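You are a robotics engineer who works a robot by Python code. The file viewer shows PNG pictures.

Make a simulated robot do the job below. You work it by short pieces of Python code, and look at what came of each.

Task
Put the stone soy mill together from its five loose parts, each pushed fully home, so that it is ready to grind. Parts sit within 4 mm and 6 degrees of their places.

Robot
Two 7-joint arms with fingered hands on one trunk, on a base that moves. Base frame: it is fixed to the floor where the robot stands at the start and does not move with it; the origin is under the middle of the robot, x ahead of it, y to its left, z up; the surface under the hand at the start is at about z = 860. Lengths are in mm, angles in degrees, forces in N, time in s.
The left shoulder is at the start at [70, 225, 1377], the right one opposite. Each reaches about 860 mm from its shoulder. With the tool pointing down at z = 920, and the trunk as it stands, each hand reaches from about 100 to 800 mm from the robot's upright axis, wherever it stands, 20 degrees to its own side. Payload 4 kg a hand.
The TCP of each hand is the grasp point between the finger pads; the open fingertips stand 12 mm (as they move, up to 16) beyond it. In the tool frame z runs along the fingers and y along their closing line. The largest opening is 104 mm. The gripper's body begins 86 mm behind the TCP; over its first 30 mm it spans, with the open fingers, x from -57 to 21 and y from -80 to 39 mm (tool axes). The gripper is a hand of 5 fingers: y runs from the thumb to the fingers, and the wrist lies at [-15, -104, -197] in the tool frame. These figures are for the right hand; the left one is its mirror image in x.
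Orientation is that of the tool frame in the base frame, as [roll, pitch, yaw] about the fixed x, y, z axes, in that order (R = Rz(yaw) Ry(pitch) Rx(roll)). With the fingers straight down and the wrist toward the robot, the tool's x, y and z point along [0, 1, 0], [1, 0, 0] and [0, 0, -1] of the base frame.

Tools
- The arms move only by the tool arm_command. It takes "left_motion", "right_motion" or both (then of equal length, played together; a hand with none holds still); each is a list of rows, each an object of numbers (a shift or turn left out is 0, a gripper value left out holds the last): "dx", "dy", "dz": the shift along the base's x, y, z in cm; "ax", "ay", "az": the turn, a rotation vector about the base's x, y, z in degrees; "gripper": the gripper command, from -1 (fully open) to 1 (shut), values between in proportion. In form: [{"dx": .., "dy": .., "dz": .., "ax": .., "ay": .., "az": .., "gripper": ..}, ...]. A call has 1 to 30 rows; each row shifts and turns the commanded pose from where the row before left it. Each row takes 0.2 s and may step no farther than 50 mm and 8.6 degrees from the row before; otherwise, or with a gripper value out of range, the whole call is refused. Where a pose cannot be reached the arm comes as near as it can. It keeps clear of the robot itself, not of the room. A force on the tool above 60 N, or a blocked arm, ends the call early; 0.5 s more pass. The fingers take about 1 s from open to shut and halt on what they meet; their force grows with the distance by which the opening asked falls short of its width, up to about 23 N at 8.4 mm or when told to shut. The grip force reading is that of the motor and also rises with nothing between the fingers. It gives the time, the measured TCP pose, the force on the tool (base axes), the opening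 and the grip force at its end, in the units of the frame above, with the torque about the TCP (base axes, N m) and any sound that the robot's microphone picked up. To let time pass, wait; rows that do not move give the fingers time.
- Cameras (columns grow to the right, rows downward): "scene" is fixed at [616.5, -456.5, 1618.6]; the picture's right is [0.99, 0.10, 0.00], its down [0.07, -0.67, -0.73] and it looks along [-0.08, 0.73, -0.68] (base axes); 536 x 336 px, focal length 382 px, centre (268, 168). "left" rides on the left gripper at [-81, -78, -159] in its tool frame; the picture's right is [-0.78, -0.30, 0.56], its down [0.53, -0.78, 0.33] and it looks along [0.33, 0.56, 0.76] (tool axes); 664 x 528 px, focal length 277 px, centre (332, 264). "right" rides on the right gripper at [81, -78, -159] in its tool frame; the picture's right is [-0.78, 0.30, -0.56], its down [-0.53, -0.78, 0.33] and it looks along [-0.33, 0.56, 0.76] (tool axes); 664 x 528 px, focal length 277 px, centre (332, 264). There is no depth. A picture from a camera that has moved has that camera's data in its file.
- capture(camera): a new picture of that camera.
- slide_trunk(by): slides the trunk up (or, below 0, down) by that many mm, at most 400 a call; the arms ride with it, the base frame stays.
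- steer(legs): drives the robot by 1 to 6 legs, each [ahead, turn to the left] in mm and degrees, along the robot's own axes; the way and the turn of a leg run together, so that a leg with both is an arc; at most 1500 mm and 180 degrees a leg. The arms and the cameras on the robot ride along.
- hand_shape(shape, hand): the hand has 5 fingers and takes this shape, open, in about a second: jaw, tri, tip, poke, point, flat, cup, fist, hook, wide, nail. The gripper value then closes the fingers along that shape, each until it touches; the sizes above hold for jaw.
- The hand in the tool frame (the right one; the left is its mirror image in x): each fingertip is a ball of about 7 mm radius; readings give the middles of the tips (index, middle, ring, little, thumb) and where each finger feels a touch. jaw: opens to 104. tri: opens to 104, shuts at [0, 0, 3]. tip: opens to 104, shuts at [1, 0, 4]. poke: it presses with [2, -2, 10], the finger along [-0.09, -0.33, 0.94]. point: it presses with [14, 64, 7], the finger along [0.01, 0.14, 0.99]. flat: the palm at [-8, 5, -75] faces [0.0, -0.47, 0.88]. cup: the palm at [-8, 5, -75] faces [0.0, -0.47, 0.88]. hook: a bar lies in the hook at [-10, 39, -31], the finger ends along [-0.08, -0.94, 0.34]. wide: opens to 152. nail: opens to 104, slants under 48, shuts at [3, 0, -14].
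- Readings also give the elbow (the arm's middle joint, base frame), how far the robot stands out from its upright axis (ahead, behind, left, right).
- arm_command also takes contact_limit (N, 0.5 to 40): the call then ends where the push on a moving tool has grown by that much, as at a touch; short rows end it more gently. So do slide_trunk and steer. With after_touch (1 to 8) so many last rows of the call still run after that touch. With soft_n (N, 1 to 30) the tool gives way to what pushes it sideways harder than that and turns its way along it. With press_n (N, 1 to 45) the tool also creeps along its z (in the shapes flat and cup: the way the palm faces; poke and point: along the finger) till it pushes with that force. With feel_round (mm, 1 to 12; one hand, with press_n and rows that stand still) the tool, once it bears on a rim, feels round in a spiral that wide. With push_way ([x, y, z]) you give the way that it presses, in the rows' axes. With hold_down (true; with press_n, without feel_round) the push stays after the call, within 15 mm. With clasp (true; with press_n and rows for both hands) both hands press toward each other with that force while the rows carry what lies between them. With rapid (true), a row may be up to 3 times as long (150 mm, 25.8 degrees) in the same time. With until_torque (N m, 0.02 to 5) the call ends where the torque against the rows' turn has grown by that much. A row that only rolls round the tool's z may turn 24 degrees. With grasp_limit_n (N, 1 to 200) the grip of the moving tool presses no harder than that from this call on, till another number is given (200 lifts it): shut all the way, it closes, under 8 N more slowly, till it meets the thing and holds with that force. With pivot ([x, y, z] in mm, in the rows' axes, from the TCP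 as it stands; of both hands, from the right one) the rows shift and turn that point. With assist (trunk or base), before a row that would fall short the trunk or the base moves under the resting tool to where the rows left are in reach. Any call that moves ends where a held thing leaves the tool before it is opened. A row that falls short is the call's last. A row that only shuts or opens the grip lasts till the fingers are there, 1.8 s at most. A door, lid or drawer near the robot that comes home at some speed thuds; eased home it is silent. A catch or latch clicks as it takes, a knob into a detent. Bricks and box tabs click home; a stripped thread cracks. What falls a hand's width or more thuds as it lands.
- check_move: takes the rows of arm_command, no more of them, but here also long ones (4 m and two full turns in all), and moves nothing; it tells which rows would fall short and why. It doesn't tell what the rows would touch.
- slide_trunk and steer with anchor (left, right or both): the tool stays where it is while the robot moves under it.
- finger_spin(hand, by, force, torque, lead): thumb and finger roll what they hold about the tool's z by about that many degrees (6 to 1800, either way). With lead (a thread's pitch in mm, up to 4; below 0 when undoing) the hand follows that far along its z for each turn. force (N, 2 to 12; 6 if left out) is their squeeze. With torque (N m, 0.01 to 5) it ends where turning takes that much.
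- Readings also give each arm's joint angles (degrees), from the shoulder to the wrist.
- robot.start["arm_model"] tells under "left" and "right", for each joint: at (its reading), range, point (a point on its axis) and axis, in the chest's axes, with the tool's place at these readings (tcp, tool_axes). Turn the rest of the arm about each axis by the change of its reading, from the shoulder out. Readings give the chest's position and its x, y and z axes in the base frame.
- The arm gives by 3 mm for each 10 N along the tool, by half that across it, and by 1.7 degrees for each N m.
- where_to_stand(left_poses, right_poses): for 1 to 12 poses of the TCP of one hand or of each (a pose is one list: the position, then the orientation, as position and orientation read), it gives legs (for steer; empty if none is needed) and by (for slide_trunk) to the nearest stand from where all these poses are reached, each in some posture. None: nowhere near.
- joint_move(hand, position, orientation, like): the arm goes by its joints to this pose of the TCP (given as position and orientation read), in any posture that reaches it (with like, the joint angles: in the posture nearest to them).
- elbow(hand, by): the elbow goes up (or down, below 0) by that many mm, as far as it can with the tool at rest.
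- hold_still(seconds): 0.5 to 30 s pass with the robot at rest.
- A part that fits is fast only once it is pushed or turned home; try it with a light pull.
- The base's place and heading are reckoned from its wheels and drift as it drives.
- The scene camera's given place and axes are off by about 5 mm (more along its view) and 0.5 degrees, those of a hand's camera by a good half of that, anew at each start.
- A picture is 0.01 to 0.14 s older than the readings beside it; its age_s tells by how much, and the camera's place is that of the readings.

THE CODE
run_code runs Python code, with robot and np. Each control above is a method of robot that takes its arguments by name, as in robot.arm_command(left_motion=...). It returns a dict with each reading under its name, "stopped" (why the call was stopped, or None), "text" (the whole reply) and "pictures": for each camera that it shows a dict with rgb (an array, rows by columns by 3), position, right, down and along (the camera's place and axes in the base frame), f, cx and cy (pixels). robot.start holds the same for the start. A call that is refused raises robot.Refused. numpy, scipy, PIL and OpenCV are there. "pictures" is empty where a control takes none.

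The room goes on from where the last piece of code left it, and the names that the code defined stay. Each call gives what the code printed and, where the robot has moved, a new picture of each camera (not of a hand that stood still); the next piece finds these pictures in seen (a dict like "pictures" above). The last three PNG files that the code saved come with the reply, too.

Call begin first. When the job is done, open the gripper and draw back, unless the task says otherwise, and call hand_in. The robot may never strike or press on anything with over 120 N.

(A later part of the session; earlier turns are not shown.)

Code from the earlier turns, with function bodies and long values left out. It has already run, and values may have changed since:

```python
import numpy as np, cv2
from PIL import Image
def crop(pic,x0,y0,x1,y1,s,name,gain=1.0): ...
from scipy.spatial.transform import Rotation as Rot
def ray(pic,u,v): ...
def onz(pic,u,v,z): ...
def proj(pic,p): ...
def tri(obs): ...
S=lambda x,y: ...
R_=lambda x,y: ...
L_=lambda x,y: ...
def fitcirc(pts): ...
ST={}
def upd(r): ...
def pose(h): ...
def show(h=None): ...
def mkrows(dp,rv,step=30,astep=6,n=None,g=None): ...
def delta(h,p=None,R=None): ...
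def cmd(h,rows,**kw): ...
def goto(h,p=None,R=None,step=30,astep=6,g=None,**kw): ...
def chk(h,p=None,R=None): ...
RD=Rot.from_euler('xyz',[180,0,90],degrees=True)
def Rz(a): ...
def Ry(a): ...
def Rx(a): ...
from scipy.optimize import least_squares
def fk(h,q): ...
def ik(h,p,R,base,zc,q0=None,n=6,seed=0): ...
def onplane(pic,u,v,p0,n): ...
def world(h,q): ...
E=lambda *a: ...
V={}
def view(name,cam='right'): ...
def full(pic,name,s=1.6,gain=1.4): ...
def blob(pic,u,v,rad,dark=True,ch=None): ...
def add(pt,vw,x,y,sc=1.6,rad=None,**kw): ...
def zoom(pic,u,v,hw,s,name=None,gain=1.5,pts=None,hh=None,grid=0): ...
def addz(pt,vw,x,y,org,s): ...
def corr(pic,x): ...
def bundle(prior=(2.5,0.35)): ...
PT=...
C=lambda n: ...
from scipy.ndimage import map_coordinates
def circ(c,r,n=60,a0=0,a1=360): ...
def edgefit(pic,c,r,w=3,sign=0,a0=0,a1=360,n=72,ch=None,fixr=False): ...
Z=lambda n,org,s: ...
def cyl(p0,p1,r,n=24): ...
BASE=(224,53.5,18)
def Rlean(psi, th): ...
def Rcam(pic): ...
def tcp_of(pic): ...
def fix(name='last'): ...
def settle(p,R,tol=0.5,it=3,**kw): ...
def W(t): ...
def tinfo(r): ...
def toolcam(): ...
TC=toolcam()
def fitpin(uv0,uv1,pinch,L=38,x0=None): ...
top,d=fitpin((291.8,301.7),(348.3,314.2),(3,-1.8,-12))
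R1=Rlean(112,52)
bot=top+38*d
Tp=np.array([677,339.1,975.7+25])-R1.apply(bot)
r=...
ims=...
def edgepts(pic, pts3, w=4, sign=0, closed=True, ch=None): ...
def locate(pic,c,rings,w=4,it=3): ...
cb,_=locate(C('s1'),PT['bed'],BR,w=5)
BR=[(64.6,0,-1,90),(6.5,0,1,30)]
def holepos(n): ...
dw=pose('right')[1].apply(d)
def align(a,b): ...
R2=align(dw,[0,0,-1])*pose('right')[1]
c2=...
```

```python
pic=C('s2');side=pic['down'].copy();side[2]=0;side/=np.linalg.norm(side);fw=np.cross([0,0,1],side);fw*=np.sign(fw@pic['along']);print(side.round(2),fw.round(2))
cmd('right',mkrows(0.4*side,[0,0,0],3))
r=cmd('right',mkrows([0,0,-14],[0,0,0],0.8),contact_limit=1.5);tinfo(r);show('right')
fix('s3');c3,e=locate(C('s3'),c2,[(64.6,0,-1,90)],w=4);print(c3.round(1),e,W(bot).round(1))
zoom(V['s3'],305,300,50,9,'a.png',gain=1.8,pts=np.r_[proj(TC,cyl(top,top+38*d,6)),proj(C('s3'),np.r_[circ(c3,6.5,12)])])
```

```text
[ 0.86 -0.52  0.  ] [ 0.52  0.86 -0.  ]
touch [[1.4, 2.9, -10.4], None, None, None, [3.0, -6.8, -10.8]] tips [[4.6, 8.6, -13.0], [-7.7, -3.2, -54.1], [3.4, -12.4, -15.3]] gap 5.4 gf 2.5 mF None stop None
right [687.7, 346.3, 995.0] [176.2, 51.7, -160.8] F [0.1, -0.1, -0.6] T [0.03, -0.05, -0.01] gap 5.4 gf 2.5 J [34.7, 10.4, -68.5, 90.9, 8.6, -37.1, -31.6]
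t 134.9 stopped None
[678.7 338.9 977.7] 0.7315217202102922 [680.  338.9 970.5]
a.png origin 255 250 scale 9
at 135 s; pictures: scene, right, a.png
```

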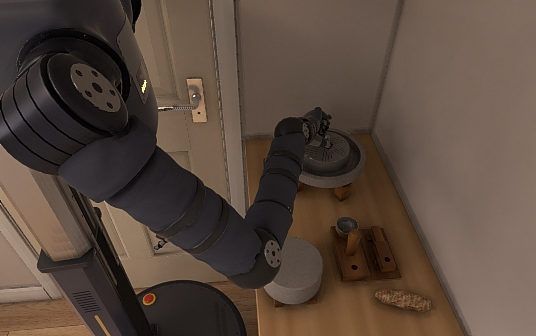

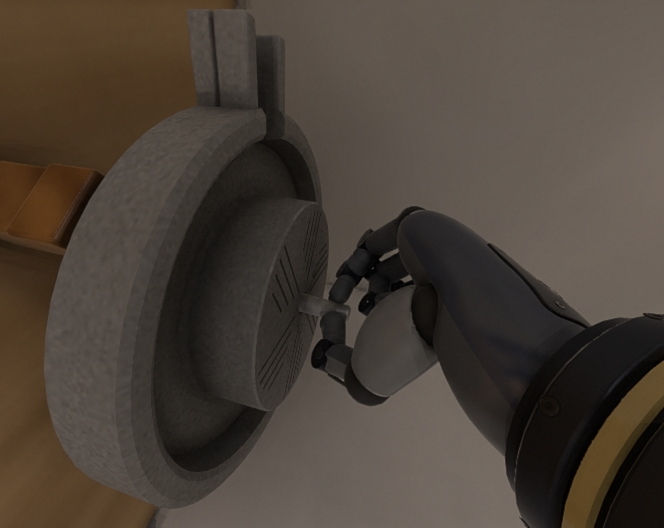

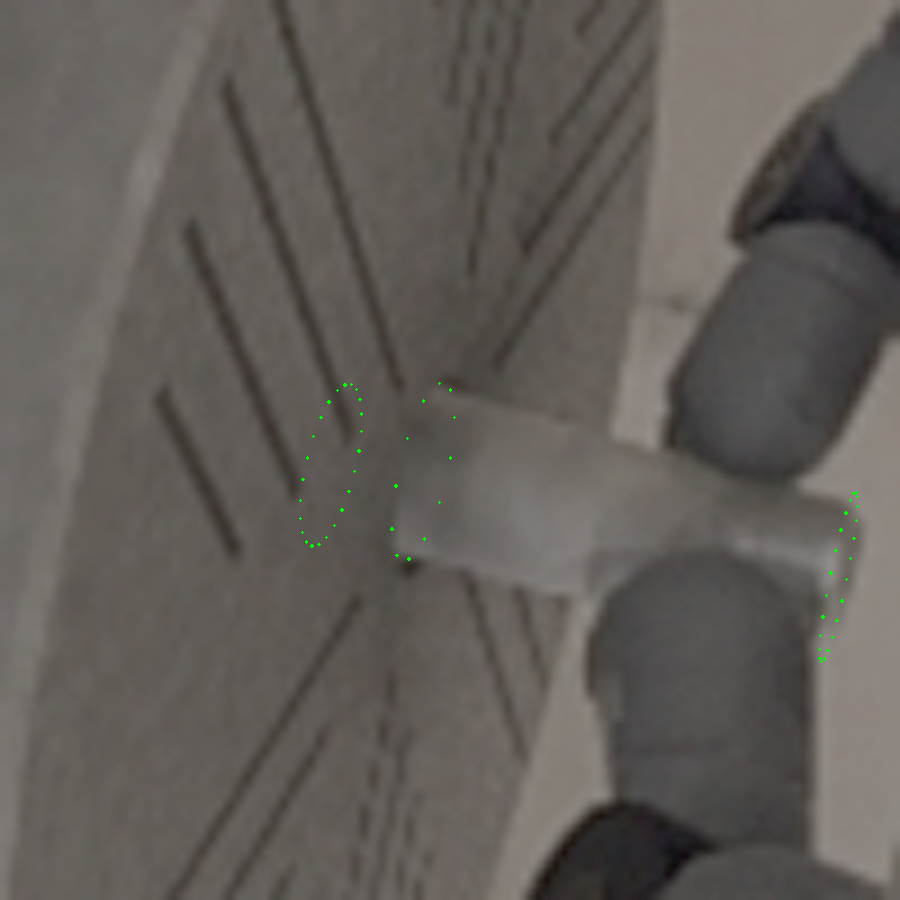

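```python
r=cmd('right',mkrows([0,0,-11],[0,0,0],0.8),contact_limit=2);tinfo(r);show('right')
fix('s4');print(W(bot).round(1))
zoom(V['s4'],315,305,60,8,'a.png',gain=1.8,pts=np.r_[proj(TC,cyl(top,top+38*d,6))])
```

```text
touch [[1.8, 3.1, -9.9], None, None, None, [3.3, -7.8, -10.9]] tips [[4.6, 8.6, -13.0], [-7.7, -3.2, -54.1], [3.4, -12.4, -15.3]] gap 5.5 gf 3.2 mF None stop stopped in row 7 (right hand): the force on the tool changed by as much as was asked; the commanded pose now lies on the row's line, as far along as the tool got
right [687.6, 345.8, 991.0] [176.2, 51.7, -160.8] F [-0.3, 0.5, 0.3] T [0.02, 0.0, -0.02] gap 5.5 gf 3.2 J [34.4, 10.4, -68.5, 90.4, 8.3, -36.5, -31.6]
t 136.8 stopped stopped in row 7 (right hand): the force on the tool changed by as much as was asked; the commanded pose now lies on the row's line, as far along as the tool got
[678.2 339.4 966.4]
a.png origin 255 245 scale 8
at 137 s; pictures: scene, right, a.png
```

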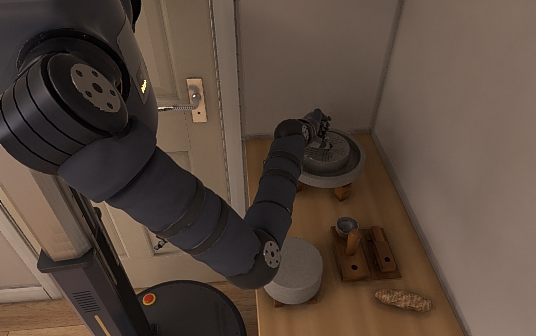

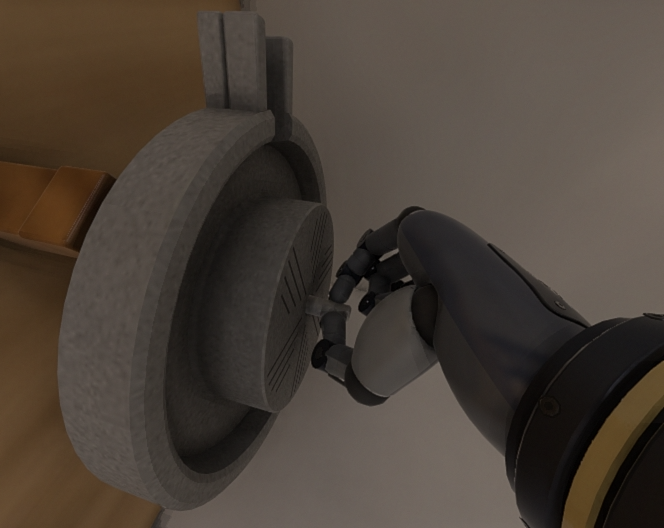

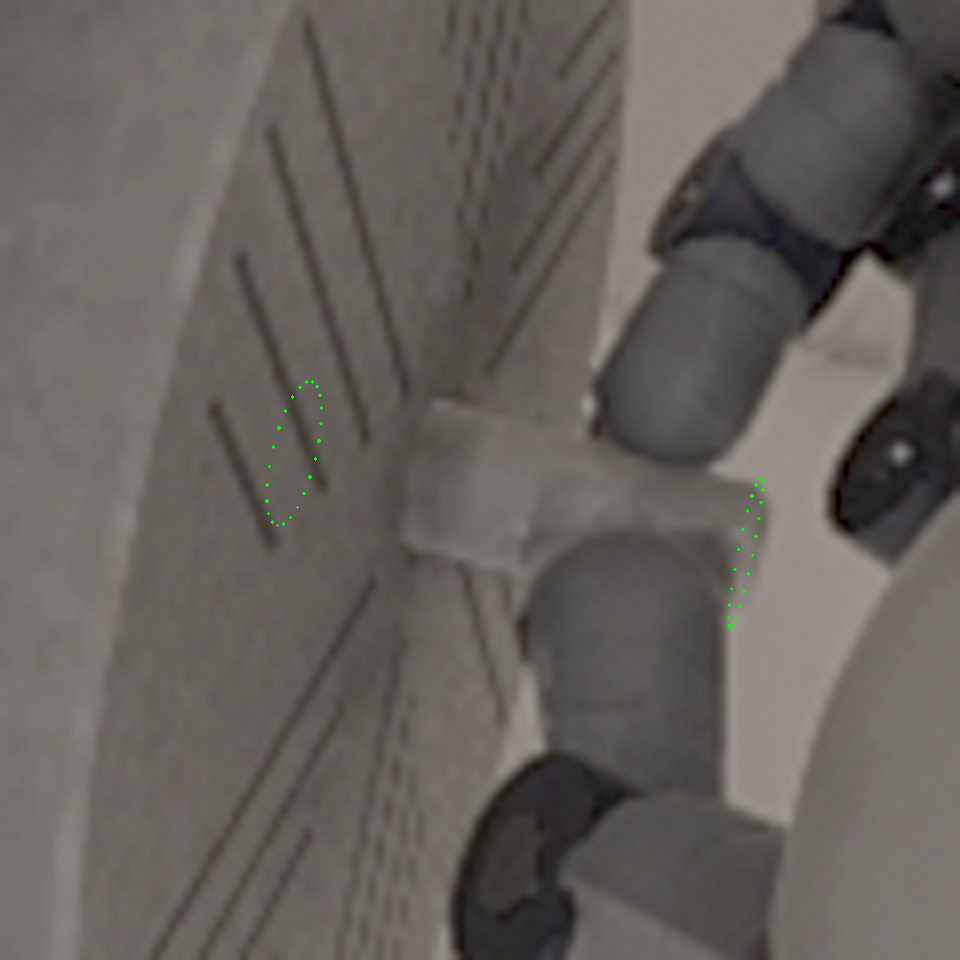

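```python
r=cmd('right',[{'gripper':0.7},{'gripper':0.55},{'gripper':0.4},{},{},{}]);tinfo(r);print(r['text'][-300:])
fix('s5')
cmd('right',mkrows([0,0,40],[0,0,0],10));fix('s6')
ims=[np.array(zoom(V[n],305,305,60,7,gain=1.8,pts=proj(C(n),PT['bed']+np.outer(np.arange(0,40,5),[0,0,1])))) for n in ['s5','s6']]
Image.fromarray(np.hstack(ims)).save('a.png')
```

```text
touch None tips [[1.8, 22.2, -14.0], [-7.5, -3.4, -47.0], [1.9, -23.6, -15.1]] gap 31.1 gf 0.1 mF [-0.06, -0.13, 0.12] stop None
a turn about the tool's z of: [40.0, -120.0]
trunk travel left (down, up): [-875.0, 65.0]
robot x, y, heading: [220.9, 54.7, 18.0]
stands out: [536.0, 270.0, 308.0, 335.0]
chest position: [223.6, 54.3, 1379.1]
chest axes: [[0.9511, 0.3088, -0.0001], [-0.3088, 0.9511, -0.0001], [0.0001, 0.0001, 1.0]]
at 140 s; pictures: scene, right, a.png
```

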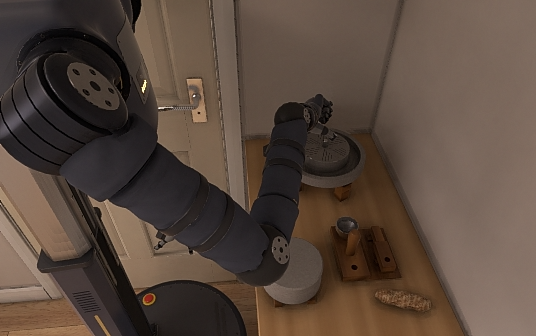

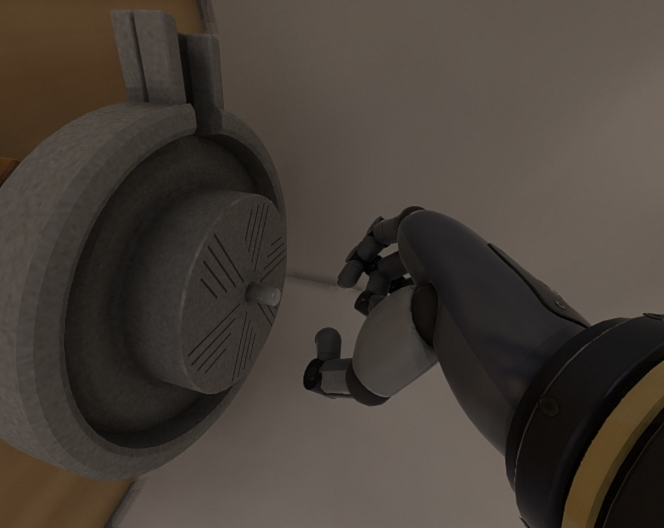

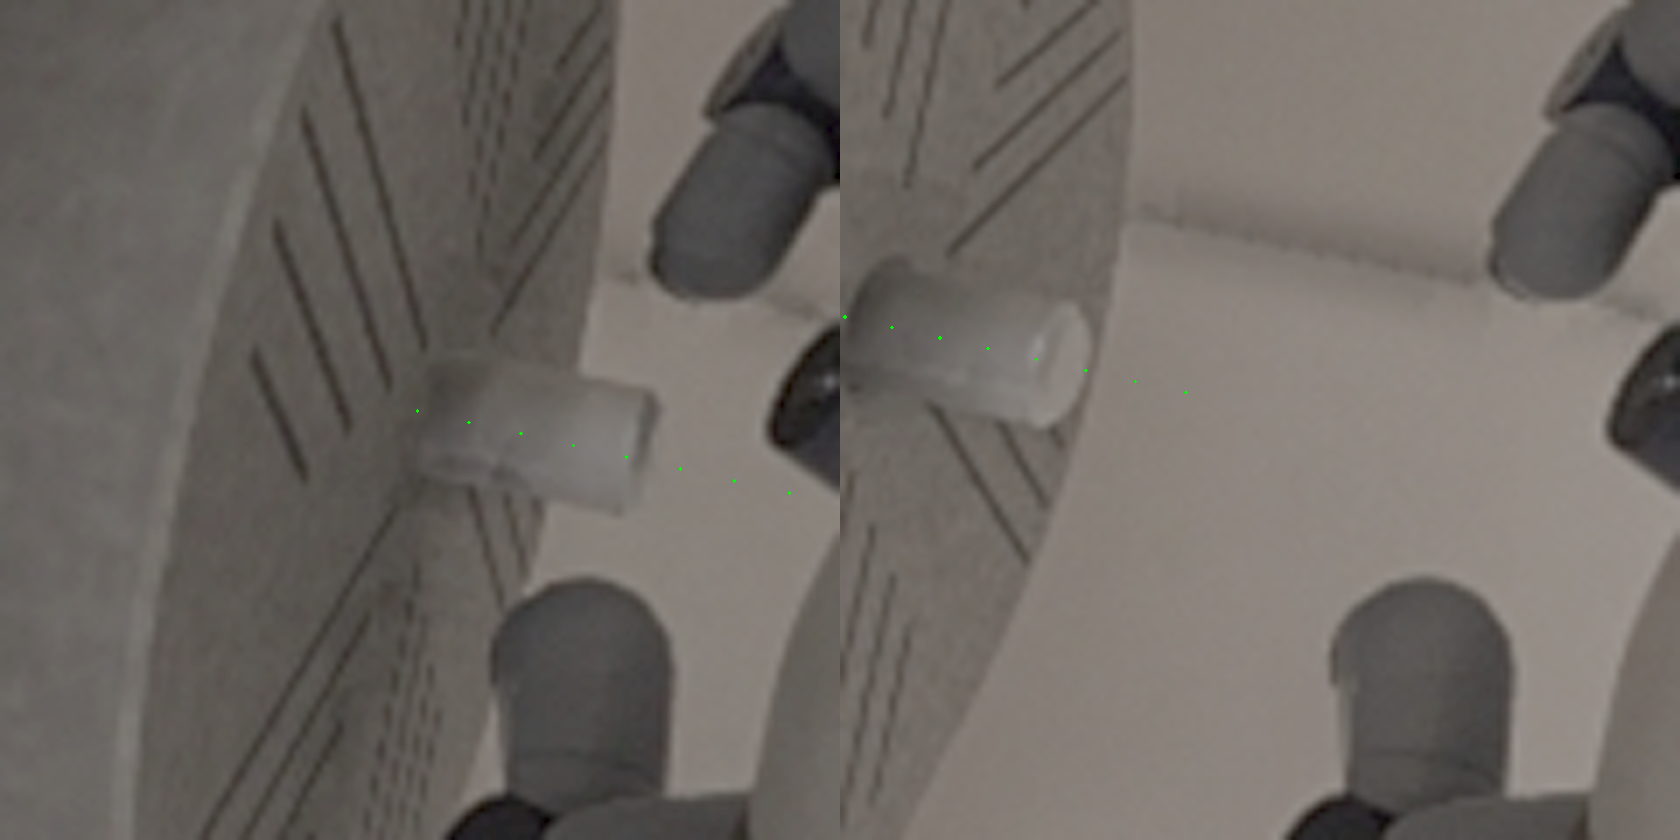

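```python
fd=np.array([-0.09,-0.33,0.94]);fd/=np.linalg.norm(fd)
R0=Rz(30)*RD
Rk=Rot.from_rotvec(align(R0.apply(fd),[0,0,-1]).as_rotvec()*0.6)*R0
goto('right',[677,330,1070],Rk,step=20,astep=6)
r=upd(robot.hand_shape(shape='poke',hand='right'));print(r['right_fingertips'])
PK=np.array([2,-2,10.])
Tk=np.array([677,339.1,996])-Rk.apply(PK)
settle(Tk+[0,0,15],Rk,it=1)
fix('k0');c4,e=locate(C('k0'),PT['bed'],[(64.9,0,-1,90)],w=5);print(c4.round(1),e,'tip',W(ST['right_fingertips'][0]).round(1),W(PK).round(1))
zoom(V['k0'],310,320,90,5,'a.png',gain=1.8,pts=proj(C('k0'),np.r_[circ(c4,65,60),circ(c4+[0,0,20],6,12)]))
```

```text
[[2.1, 4.5, 3.8], [-8.5, -2.6, -40.8], [-25.4, -7.3, -51.2], [-37.8, -8.3, -55.6], [11.4, 1.3, -35.7]]
 err [  3.3   7.9 -47.5] [-0.15 -0.06  0.64]
 final [-0.7  0.2  1. ]
[677.8 340.1 976.7] 0.1871615024189553 tip [ 678.3  339.7 1017.6] [ 677.6  338.9 1010. ]
a.png origin 220 230 scale 5
at 147 s; pictures: scene, right, a.png
```

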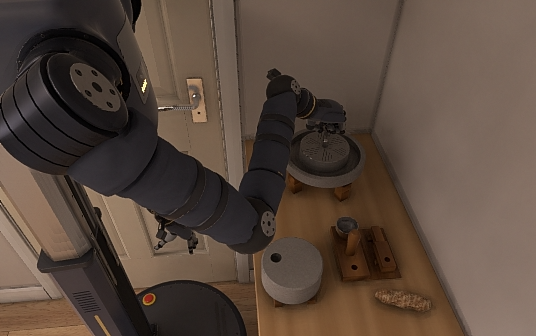

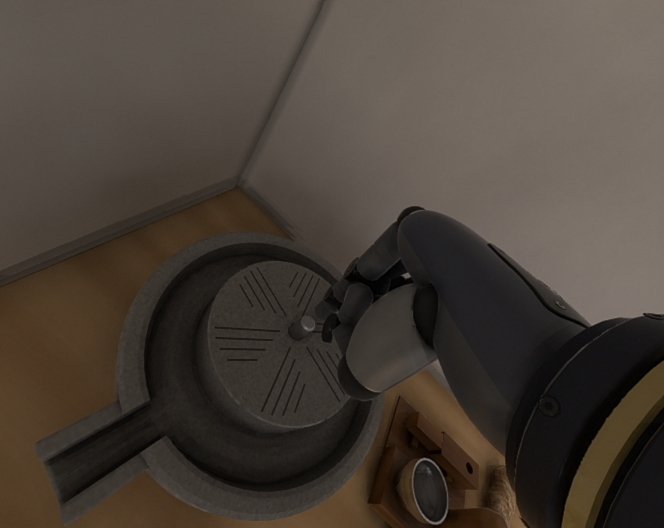

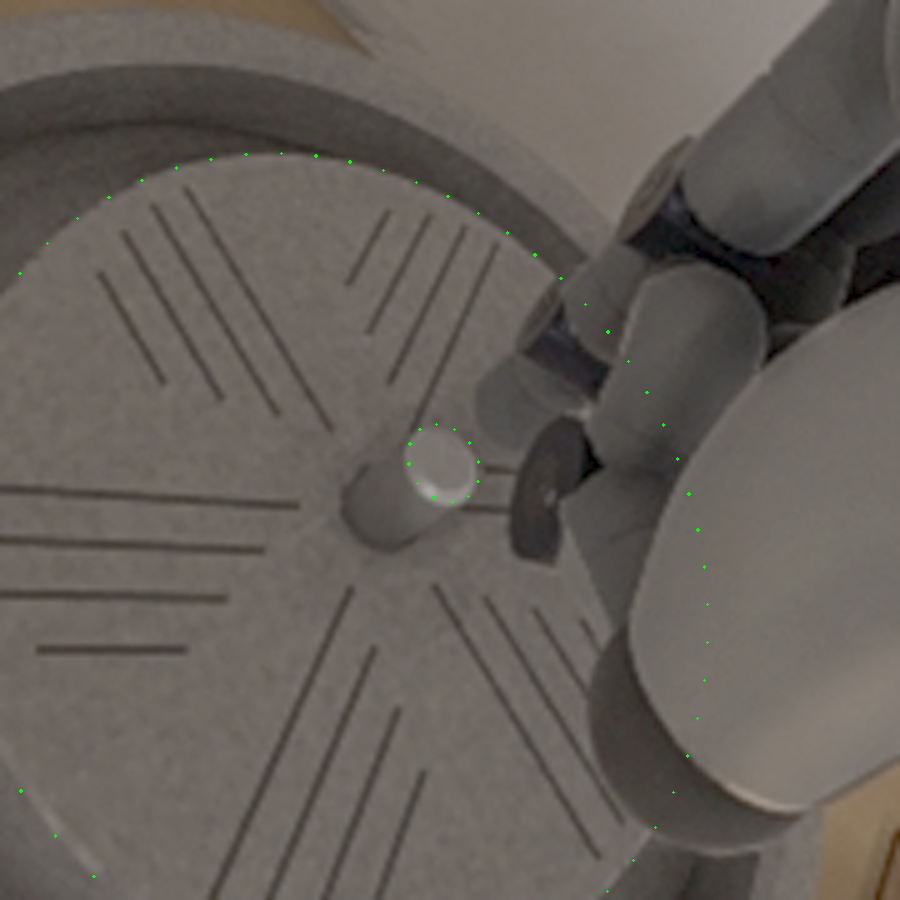

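```python
cmd('right',mkrows([0.3,1.0,0],[0,0,0],3))
r=cmd('right',mkrows([0,0,-18],[0,0,0],1.5),contact_limit=2);show('right');tinfo(r)
for F in [3,10,18,25,3]:
    r=cmd('right',[{}]*8,press_n=F,push_way=[0,0,-1]);p,_=fix('k1');print(F,r['right_position'],p.round(1),r.get('right_mean force'),r.get('right_touch'),r['right_fingertips'][0],[l for l in r['text'].split('\n') if 'sound' in l or 'click' in l],r['stopped'])
cmd('right',mkrows([0,0,16],[0,0,0],4))
fix('k2');c4,e=locate(C('k2'),PT['bed'],[(64.9,0,-1,90)],w=5);print(c4.round(1),e)
zoom(V['k2'],310,320,45,10,'a.png',gain=1.8,pts=proj(C('k2'),np.r_[circ(c4,65,60),circ(c4+[0,0,20],6,12)]))
```

```text
right [679.9, 337.3, 1006.7] [168.5, -3.2, 120.8] F [0.1, -0.2, 1.3] T [-0.02, 0.0, 0.02] gap 0.0 gf 0.1 J [34.3, -0.8, -62.9, 89.8, -6.8, -74.2, 56.3]
t 150.1 stopped stopped in row 12 (right hand): the force on the tool changed by as much as was asked; the commanded pose now lies on the row's line, as far along as the tool got
touch [[2.1, -2.3, 8.3], None, None, None, None] tips [[2.3, -0.5, 3.2], [-9.1, -3.8, -46.7], [5.4, -2.9, -40.8]] gap 0.0 gf 0.1 mF None stop stopped in row 12 (right hand): the force on the tool changed by as much as was asked; the commanded pose now lies on the row's line, as far along as the tool got
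3 [679.4, 337.3, 1006.2] [ 678.8  337.1 1005.5] [0.2, -0.01, 2.66] [[1.8, 0.0, 7.9], None, None, None, None] [1.9, 1.3, 3.3] [] None
10 [679.1, 338.1, 1004.8] [ 679.7  336.8 1005.6] [0.19, -0.22, 8.23] [[1.7, -0.4, 6.9], None, None, None, None] [2.0, 0.3, 3.0] [] None
18 [679.1, 337.9, 1003.0] [ 678.7  339.2 1004.1] [0.97, -0.49, 16.27] [[2.3, 0.0, 6.7], None, None, None, None] [2.0, 0.3, 3.0] [] None
25 [679.1, 338.3, 1002.7] [ 678.9  338.5 1004.2] [1.15, -1.07, 23.94] [[1.7, -1.1, 6.3], None, None, None, None] [2.0, 0.3, 3.0] [] None
3 [679.7, 338.2, 1005.0] [ 679.6  338.8 1006.7] [0.07, -0.13, 6.7] [[2.0, 0.3, 8.3], None, None, None, None] [2.7, 0.5, 3.8] [] None
[677.1 338.9 976.7] 0.19649566958952447
a.png origin 265 275 scale 10
at 161 s; pictures: scene, a.png
```

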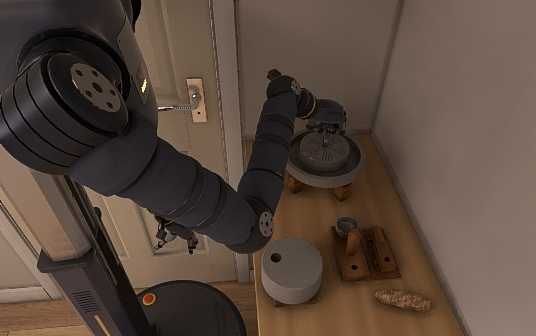

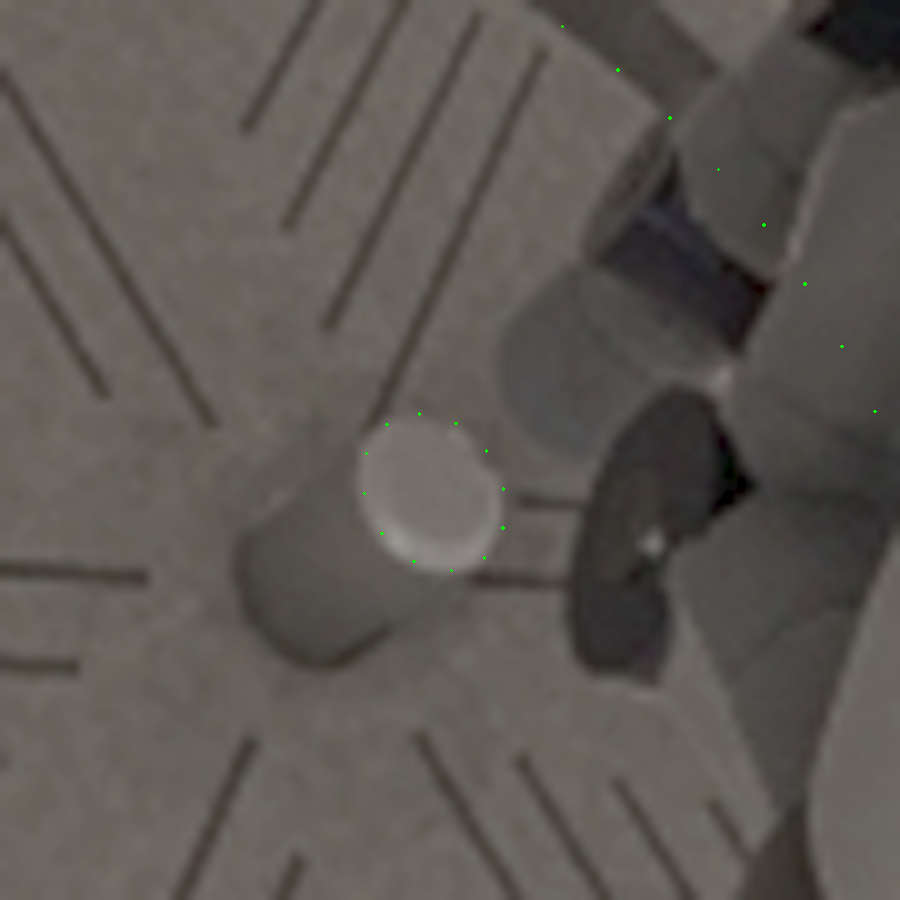

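```python
goto('right',[660,200,1070],Rz(50)*RD)
r=upd(robot.hand_shape(shape='wide',hand='right'));print(r['right_fingertips'],r['right_finger_gap'])
Rs=Rz(78)*RD
goto('right',[619,1,1010],Rs);fix('w0');show('right');print(ST['right_elbow'])
for g in [-0.7,-1]:
    r=cmd('right',[{'gripper':g}],grasp_limit_n=200);print(g,r['right_fingertips'],r['right_finger_gap'])
SC=np.array([619,1.3,935.])
zoom(V['q7'],105,190,115,4,'a.png',hh=140,gain=1.6,pts=proj(C('q7'),np.r_[circ(SC,62,90),circ(SC-[0,0,3],65,90),circ(SC-[0,0,55],65,90)]))
zoom(V['q13'],135,232,40,11,'b.png',gain=1.8)
zoom(V['q3'],96,268,40,11,'c.png',gain=1.8)
```

```text
[[3.8, 76.8, -11.2], [-11.0, 76.3, -11.3], [-30.5, 75.4, -11.9], [-48.0, 68.7, -29.0], [0.1, -80.4, -9.2]] 145.1
right [616.12, 2.69, 1010.24] [179.97, 0.09, 167.98] F [-0.3, 0.1, -0.3] T [0.0, -0.02, 0.04] gap 152.2 gf 0.1 J [18.2, 64.0, -47.2, 130.6, 57.0, -50.6, -5.1]
t 165.9 stopped None
[509.5, -394.3, 1232.1]
-0.7 [[5.0, 69.6, -4.6], [-10.5, 71.0, -3.7], [-27.4, 72.8, -8.5], [-42.8, 68.6, -27.7], [0.4, -70.3, -5.1]] 128.4
-1 [[6.4, 81.9, -14.5], [-11.3, 83.4, -12.5], [-26.5, 83.0, -16.5], [-45.8, 77.5, -38.1], [-0.8, -82.5, -15.1]] 152.0
a.png origin 0 50 scale 4
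b.png origin 95 192 scale 11
c.png origin 56 228 scale 11
at 168 s; pictures: scene, right, a.png, b.png, c.png
```

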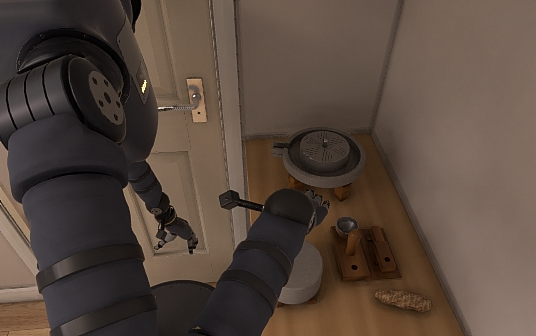

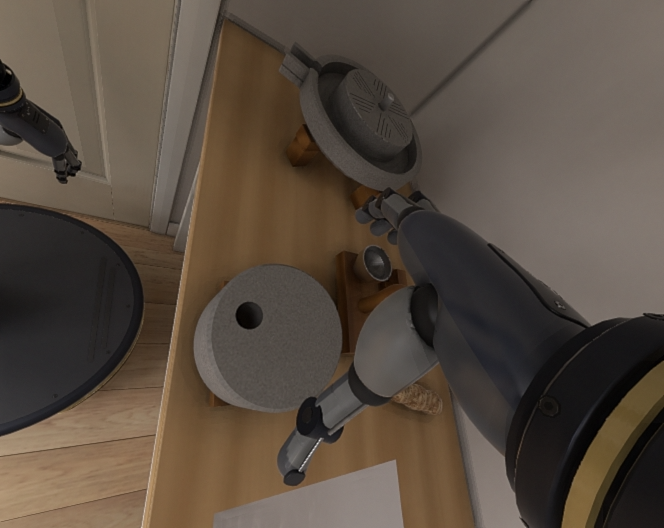

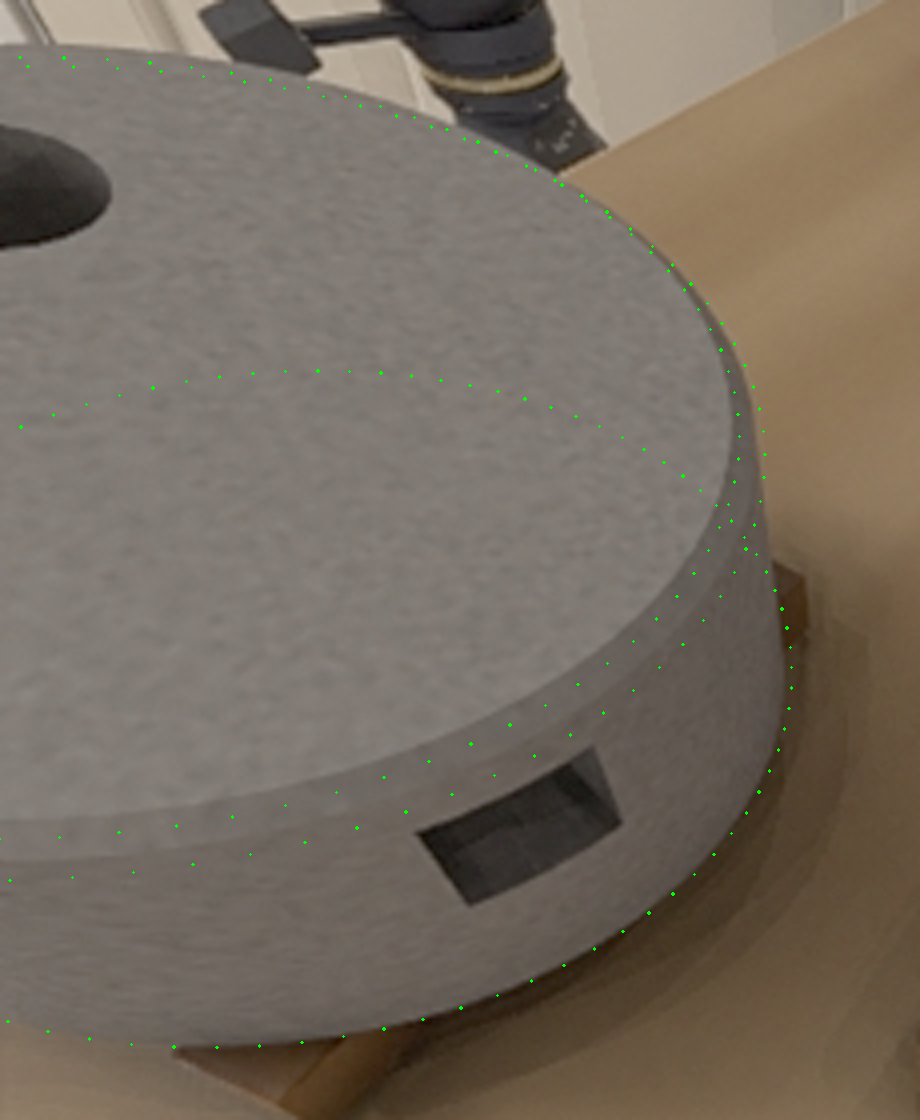

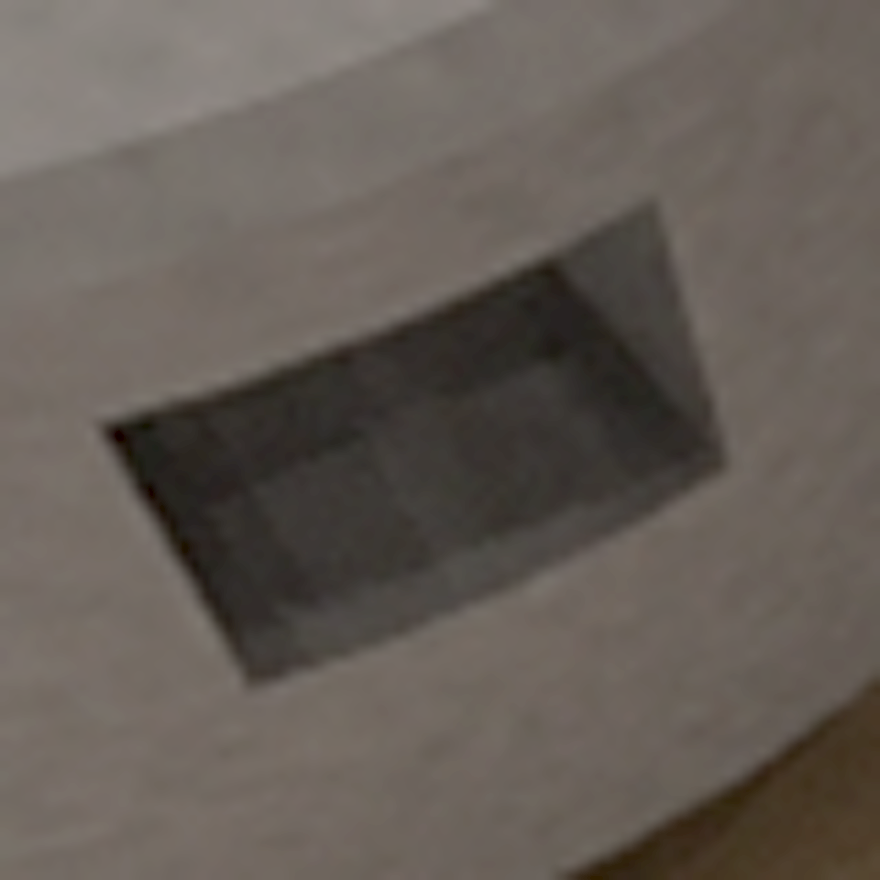

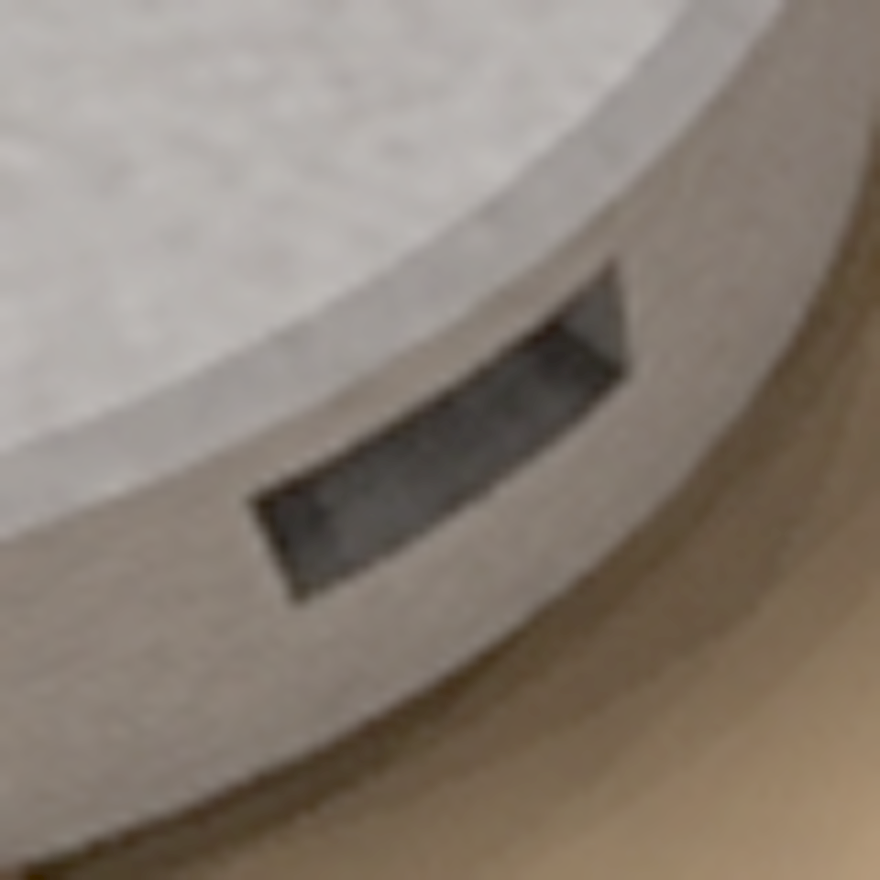

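```python
def oncyl(pic,u,v,c,r=65):
    o,dd=ray(pic,u,v);a=dd[:2]@dd[:2];b=2*dd[:2]@(o[:2]-c[:2]);cc=(o[:2]-c[:2])@(o[:2]-c[:2])-r*r
    t=(-b-np.sqrt(b*b-4*a*cc))/(2*a);return o+t*dd
def locate2(pic,c,r,a0,a1,sign=-1,w=4,n=80,ch=None,freer=False):
    c=np.array(c,float)
    for i in range(3):
        rel=circ([0,0,0],r,n);e,nn,st=edgepts(pic,c+rel,w if i==0 else 2.0,sign,ch=ch)
        ang=np.linspace(0,360,n,endpoint=False);ok=((ang-a0)%360<=(a1-a0))&(e[:,0]>2)&(e[:,0]<662)&(e[:,1]>2)&(e[:,1]<526)
        f=lambda x:np.r_[(((proj(pic,x+rel)-e)*nn).sum(1))[ok],(x[2]-c0z)*0.3]
        c0z=c[2] if i==0 else c0z
        s=least_squares(f,c,loss='cauchy',f_scale=0.4);c=s.x
    return c,round(float(np.median(abs(s.fun))),2)
SS={}
for n in ['v4','w0','q3','q4','q11','q13','q7']:
    SS[n],e=locate2(C(n),SC+[0,0,1],62,0,360,w=5);print(n,SS[n].round(1),e)
for n,org,pts in [('q13',(95,192),[(98,424),(659,197),(728,464),(250,690)]),('q3',(56,228),[(247,499),(615,260),(630,376),(297,605)])]:
    q=np.array([oncyl(C(n),org[0]+x/11,org[1]+y/11,SS[n]) for x,y in pts])-SS[n]
    print(n,q.round(1).tolist(),'w',np.linalg.norm(q[0]-q[1]).round(1),np.linalg.norm(q[2]-q[3]).round(1),'az',np.degrees(np.arctan2(q[:,1].mean(),q[:,0].mean())).round(1))
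print('bottom',[(oncyl(C('q7'),x/4,50+y/4,SS['q7'])-SS['q7']).round(1) for x,y in [(200,1046),(450,1012),(650,910)]])
print('chamfer',[(oncyl(C('q7'),x/4,50+y/4,SS['q7'])-SS['q7']).round(1) for x,y in [(100,852),(400,790)]])
for n in ['v4','w0','q11']:
    f,e,_=edgefit(C(n),SS[n]+[-35.3,4.6,0],11.7,3,1);print(n,f,(f[:2]-SS[n][:2]).round(1),np.degrees(np.arctan2(*(SS[n][:2]-f[:2])[::-1])).round(1))
n='w0';zoom(V[n],270,335,90,5,'a.png',gain=1.6,pts=proj(C(n),np.r_[circ(SS[n],62,90),circ(SS[n]-[0,0,56],65,90)]))
```

```text
v4 [619.7   1.5 937.3] 0.59
w0 [616.9  -0.  937.2] 0.49
q3 [617.8   2.3 934.4] 0.12
q4 [616.8   2.5 931.6] 0.27
q11 [615.8   1.9 931.6] 0.22
q13 [615.8   3.4 935.1] 0.27
q7 [616.9   1.8 935.2] 0.24
q13 [[62.3, -18.5, -11.0], [64.9, 2.6, -11.2], [65.0, 2.1, -31.6], [62.2, -18.8, -32.1]] w 21.2 21.1 az -7.3
q3 [[62.3, -18.7, -11.3], [65.0, 2.0, -11.4], [65.0, 1.7, -30.5], [62.2, -18.8, -31.2]] w 20.8 20.7 az -7.6
bottom [array([ 41.2, -50.3, -60.1]), array([ 58.6, -28.1, -60.1]), array([ 65. ,   0.7, -59.2])]
chamfer [array([ 51.8, -39.2,  -2. ]), array([ 62.7, -17.3,  -2.1])]
v4 [586.04   6.36  11.6 ] [-33.7   4.8] -8.2
w0 [582.88   5.78  11.49] [-34.1   5.8] -9.6
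q11 [579.29   5.94  11.93] [-36.5   4. ] -6.3
a.png origin 180 245 scale 5
at 168 s; pictures: a.png
```

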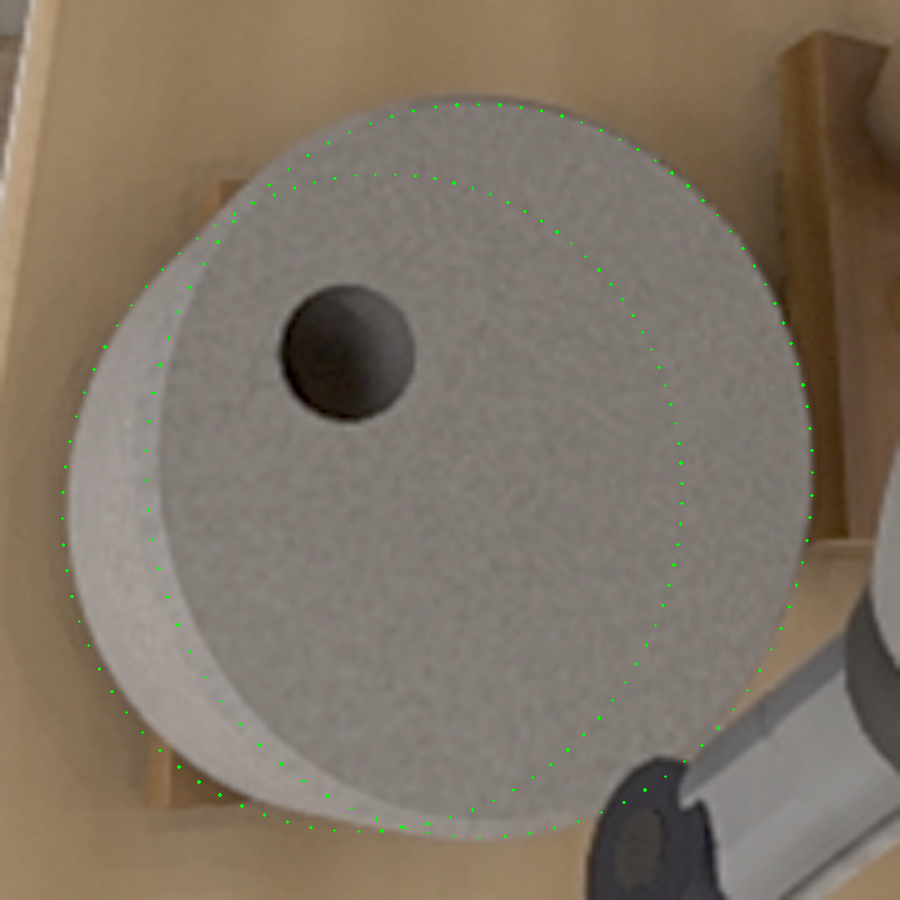

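```python
SC=np.array([618.0,1.4,935.])
Ts=SC-Rs.apply([-4,0,0]);Ts[2]=908
settle(Ts+[0,0,40],Rs,it=1)
r=goto('right',Ts,Rs,step=5,contact_limit=4);show('right');tinfo(r)
fix('w1');show('right')
r=cmd('right',[{'gripper':1}]+[{}]*3,grasp_limit_n=200);show('right');print(r['right_fingertips'],r.get('right_touch'),r.get('right_mean force'),r['stopped'])
fix('w2')
ims=[np.array(zoom(V[n],330,330,170,2.5,gain=1.6)) for n in ['w1','w2']]
Image.fromarray(np.hstack(ims)).save('a.png')
```

```text
err [ -2.   -0.2 -62.3] [0.03 0.08 0.07]
 final [-2.4 -0.7  1.1]
STOP stopped in row 8 (right hand): the force on the tool changed by as much as was asked; the commanded pose now lies on the row's line, as far along as the tool got
right [614.0, 1.0, 915.9] [-179.6, 0.0, 168.1] F [0.2, 0.4, 1.7] T [-0.11, 0.04, 0.03] gap 152.0 gf 0.2 J [12.1, 57.7, -52.5, 118.0, 50.2, -41.1, -11.4]
t 172.0 stopped stopped in row 8 (right hand): the force on the tool changed by as much as was asked; the commanded pose now lies on the row's line, as far along as the tool got
touch [None, None, None, None, [-1.9, -63.1, -19.1]] tips [[6.4, 81.9, -14.5], [-11.3, 83.4, -12.5], [0.1, -83.5, -15.1]] gap 152.0 gf 0.2 mF None stop stopped in row 8 (right hand): the force on the tool changed by as much as was asked; the commanded pose now lies on the row's line, as far along as the tool got
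right [614.06, 1.9, 917.35] [-179.83, 0.22, 168.06] F [0.2, 0.4, 1.7] T [-0.11, 0.04, 0.03] gap 152.0 gf 0.2 J [12.1, 57.7, -52.5, 118.0, 50.2, -41.1, -11.4]
t 172.0 stopped None
right [613.5, 1.1, 916.3] [179.9, 0.2, 168.0] F [0.1, -0.6, 2.0] T [0.09, -0.03, 0.05] gap 130.4 gf 9.3 J [11.9, 57.9, -52.4, 118.0, 50.4, -40.4, -11.7]
t 173.9 stopped None
[[5.8, 71.9, -6.2], [-10.5, 70.7, -1.8], [-28.0, 67.6, -4.4], [-42.9, 63.0, -23.0], [0.6, -72.8, -6.4]] [[5.6, 65.0, -19.4], [-11.0, 65.9, -3.3], [-25.7, 63.4, -9.1], None, [-0.6, -62.6, -18.3]] [-0.24, -0.34, 2.9] None
at 174 s; pictures: scene, right, a.png
```

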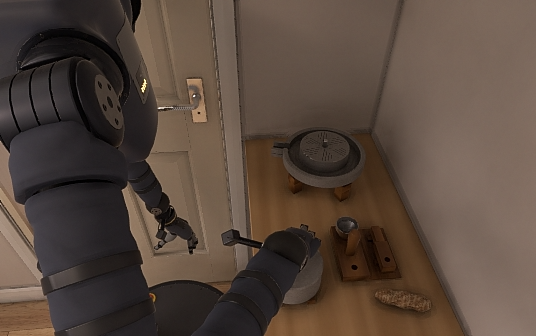

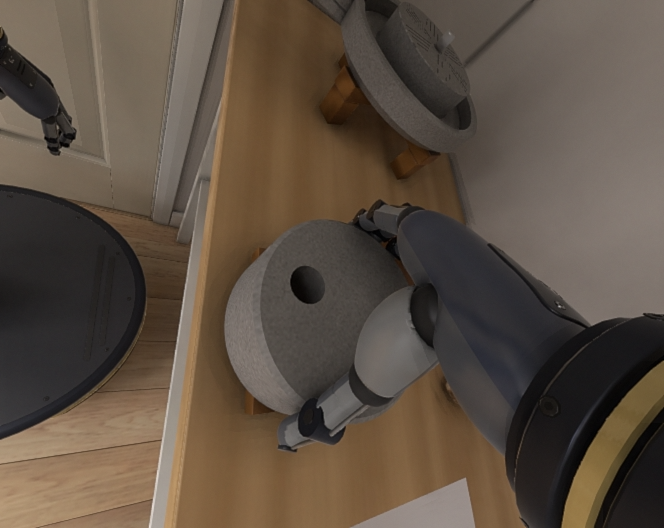

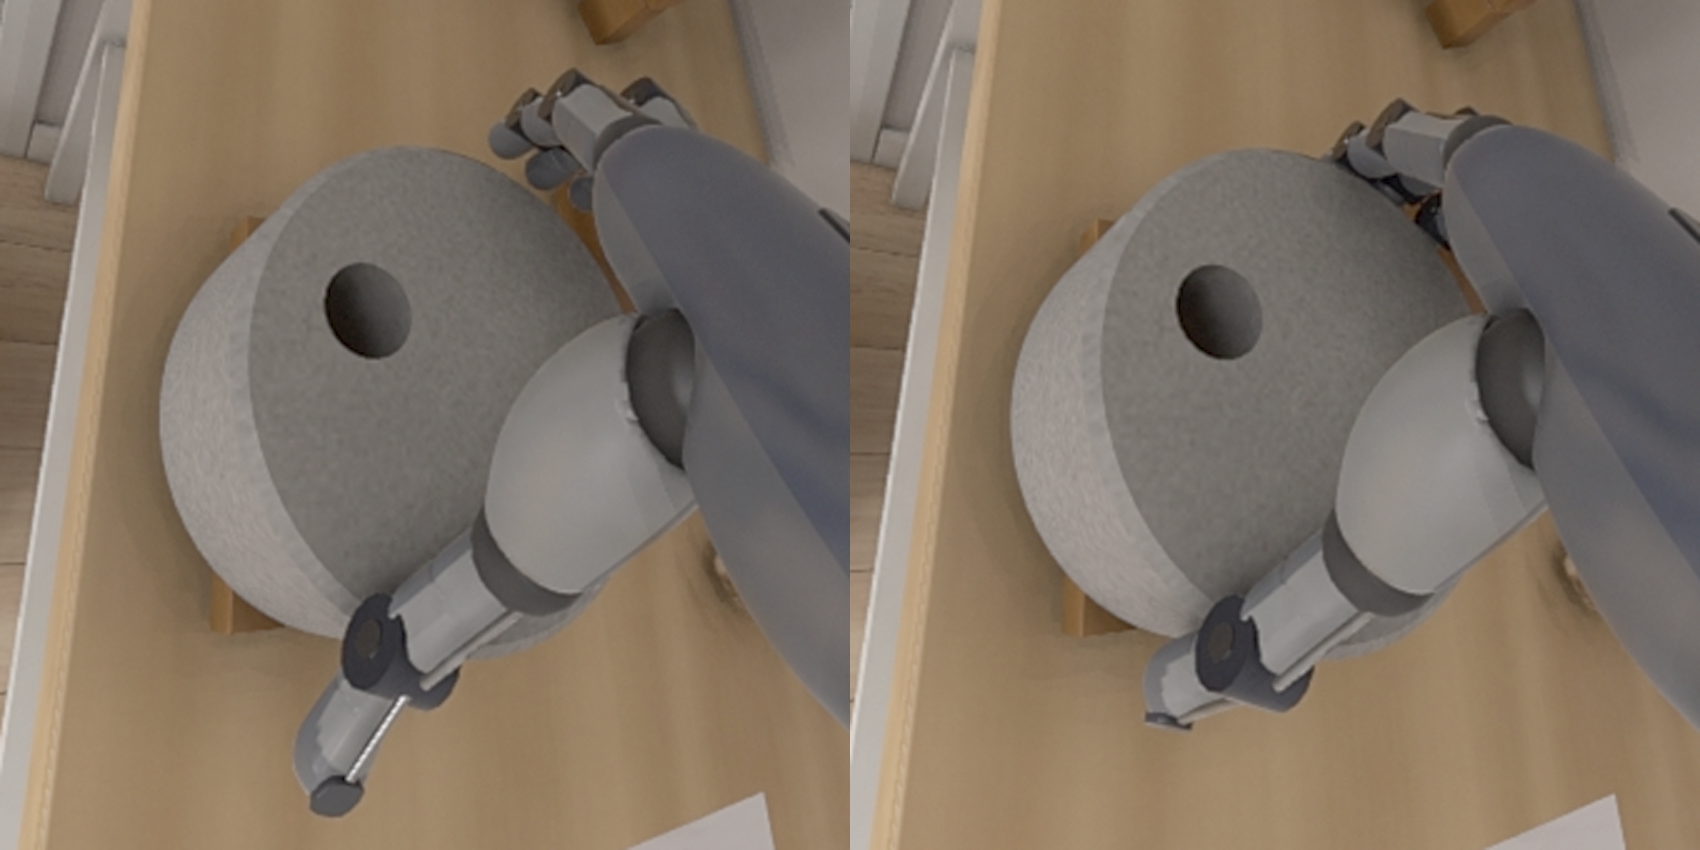

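```python
r=cmd('right',[{'gripper':-1},{},{}])
cmd('right',mkrows([0,0,80],[0,0,0],10))
r=upd(robot.hand_shape(shape='jaw',hand='right'));print(r['right_fingertips'],r['right_finger_gap'])
Ra=Rz(-7.5)*RD
print(chk('right',[638,-1,990],Ra))
print(ik('right',[638,-1,915],Ra,BASE,1379,[10,40,-55,120,-10,-90,90],n=1))
for psi in [-7.5,5,20]: print(psi,ik('right',[697,339,1045],Rz(psi)*RD,BASE,1379,[60,0,-80,80,20,-90,90],n=1))
```

```text
[[6.2, 60.5, 3.1], [-11.6, 63.3, 2.2], [-27.3, 63.5, -1.0], [-44.6, 61.2, -21.7], [-0.2, -61.2, 0.9]] 103.1
every row is in reach
right fingertips at the last pose, as now bent (base frame): [[697.0, -2.0, 987.0], [698.0, -19.0, 987.0], [696.0, -36.0, 990.0], [692.0, -52.0, 1011.0], [576.0, 8.0, 988.0]]
[(22, array([  3.,  35., -49., 122., -12., -89.,  80.]), array([ 441., -299., 1101.]))]
-7.5 [(12, array([ 75., -11., -97.,  70.,  42., -94., 110.]), array([ 628.,   34., 1293.]))]
5 [(17, array([ 73.,  -6., -95.,  76.,  37., -89.,  99.]), array([ 639.,   10., 1283.]))]
20 [(22, array([ 70.,  -1., -91.,  81.,  34., -82.,  85.]), array([ 646.,  -18., 1267.]))]
at 178 s; pictures: scene, right
```

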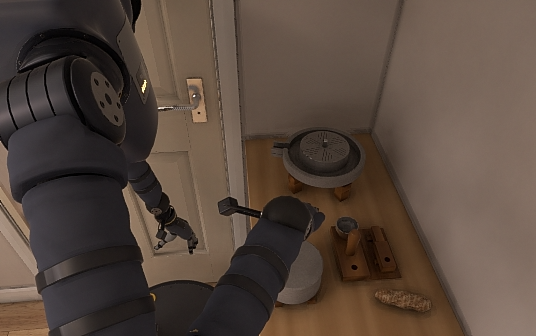

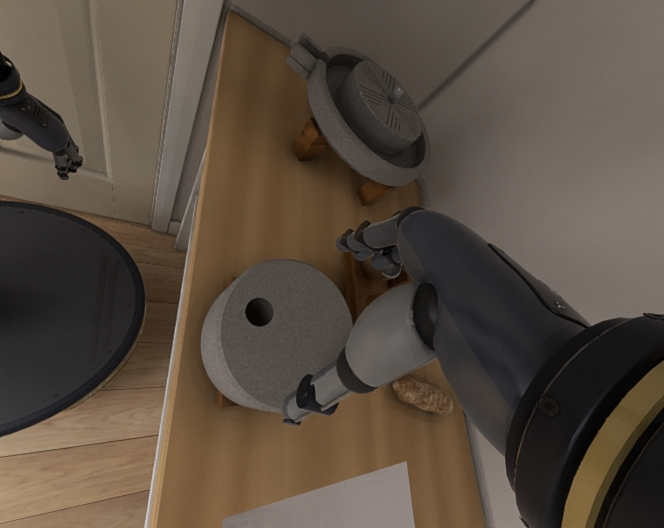

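```python
goto('right',[638,-1,990],Ra)
r=cmd('right',[{'gripper':-0.92}]);print(r['right_fingertips'],r['right_finger_gap'])
th=np.array(r['right_fingertips'][4])
FH=np.array([583,5.9,935])
goto('right',FH-Ra.apply(th)+[0,0,16],Ra,step=10)
fix('a0');show('right')
pic=C('a0')
sc_,e=locate2(pic,SC,62,20,200,w=5);print(sc_.round(1),e)
print('thumb',W(th).round(1))
zoom(V['a0'],310,350,130,3.6,'a.png',gain=1.6,pts=proj(pic,np.r_[circ(FH,11.7,24),circ(SC,62,60),[W(th)],W(th)-np.outer([5,10,15,20],[0,0,1])]))
```

```text
[[6.1, 56.0, 4.0], [-11.1, 56.8, 4.4], [-27.4, 57.0, 0.8], [-43.1, 56.0, -18.8], [0.1, -58.2, 1.9]] 99.7
right [640.85, -2.06, 952.93] [179.95, 0.13, 82.3] F [0.4, -0.2, 1.5] T [-0.01, 0.01, -0.03] gap 100.1 gf 0.1 J [-1.7, 29.2, -38.9, 127.5, -13.7, -94.0, 68.8]
t 184.0 stopped None
[618.1   2.  937. ] 0.5
thumb [583.2   5.8 951. ]
a.png origin 180 220 scale 3.6
at 184 s; pictures: scene, right, a.png
```

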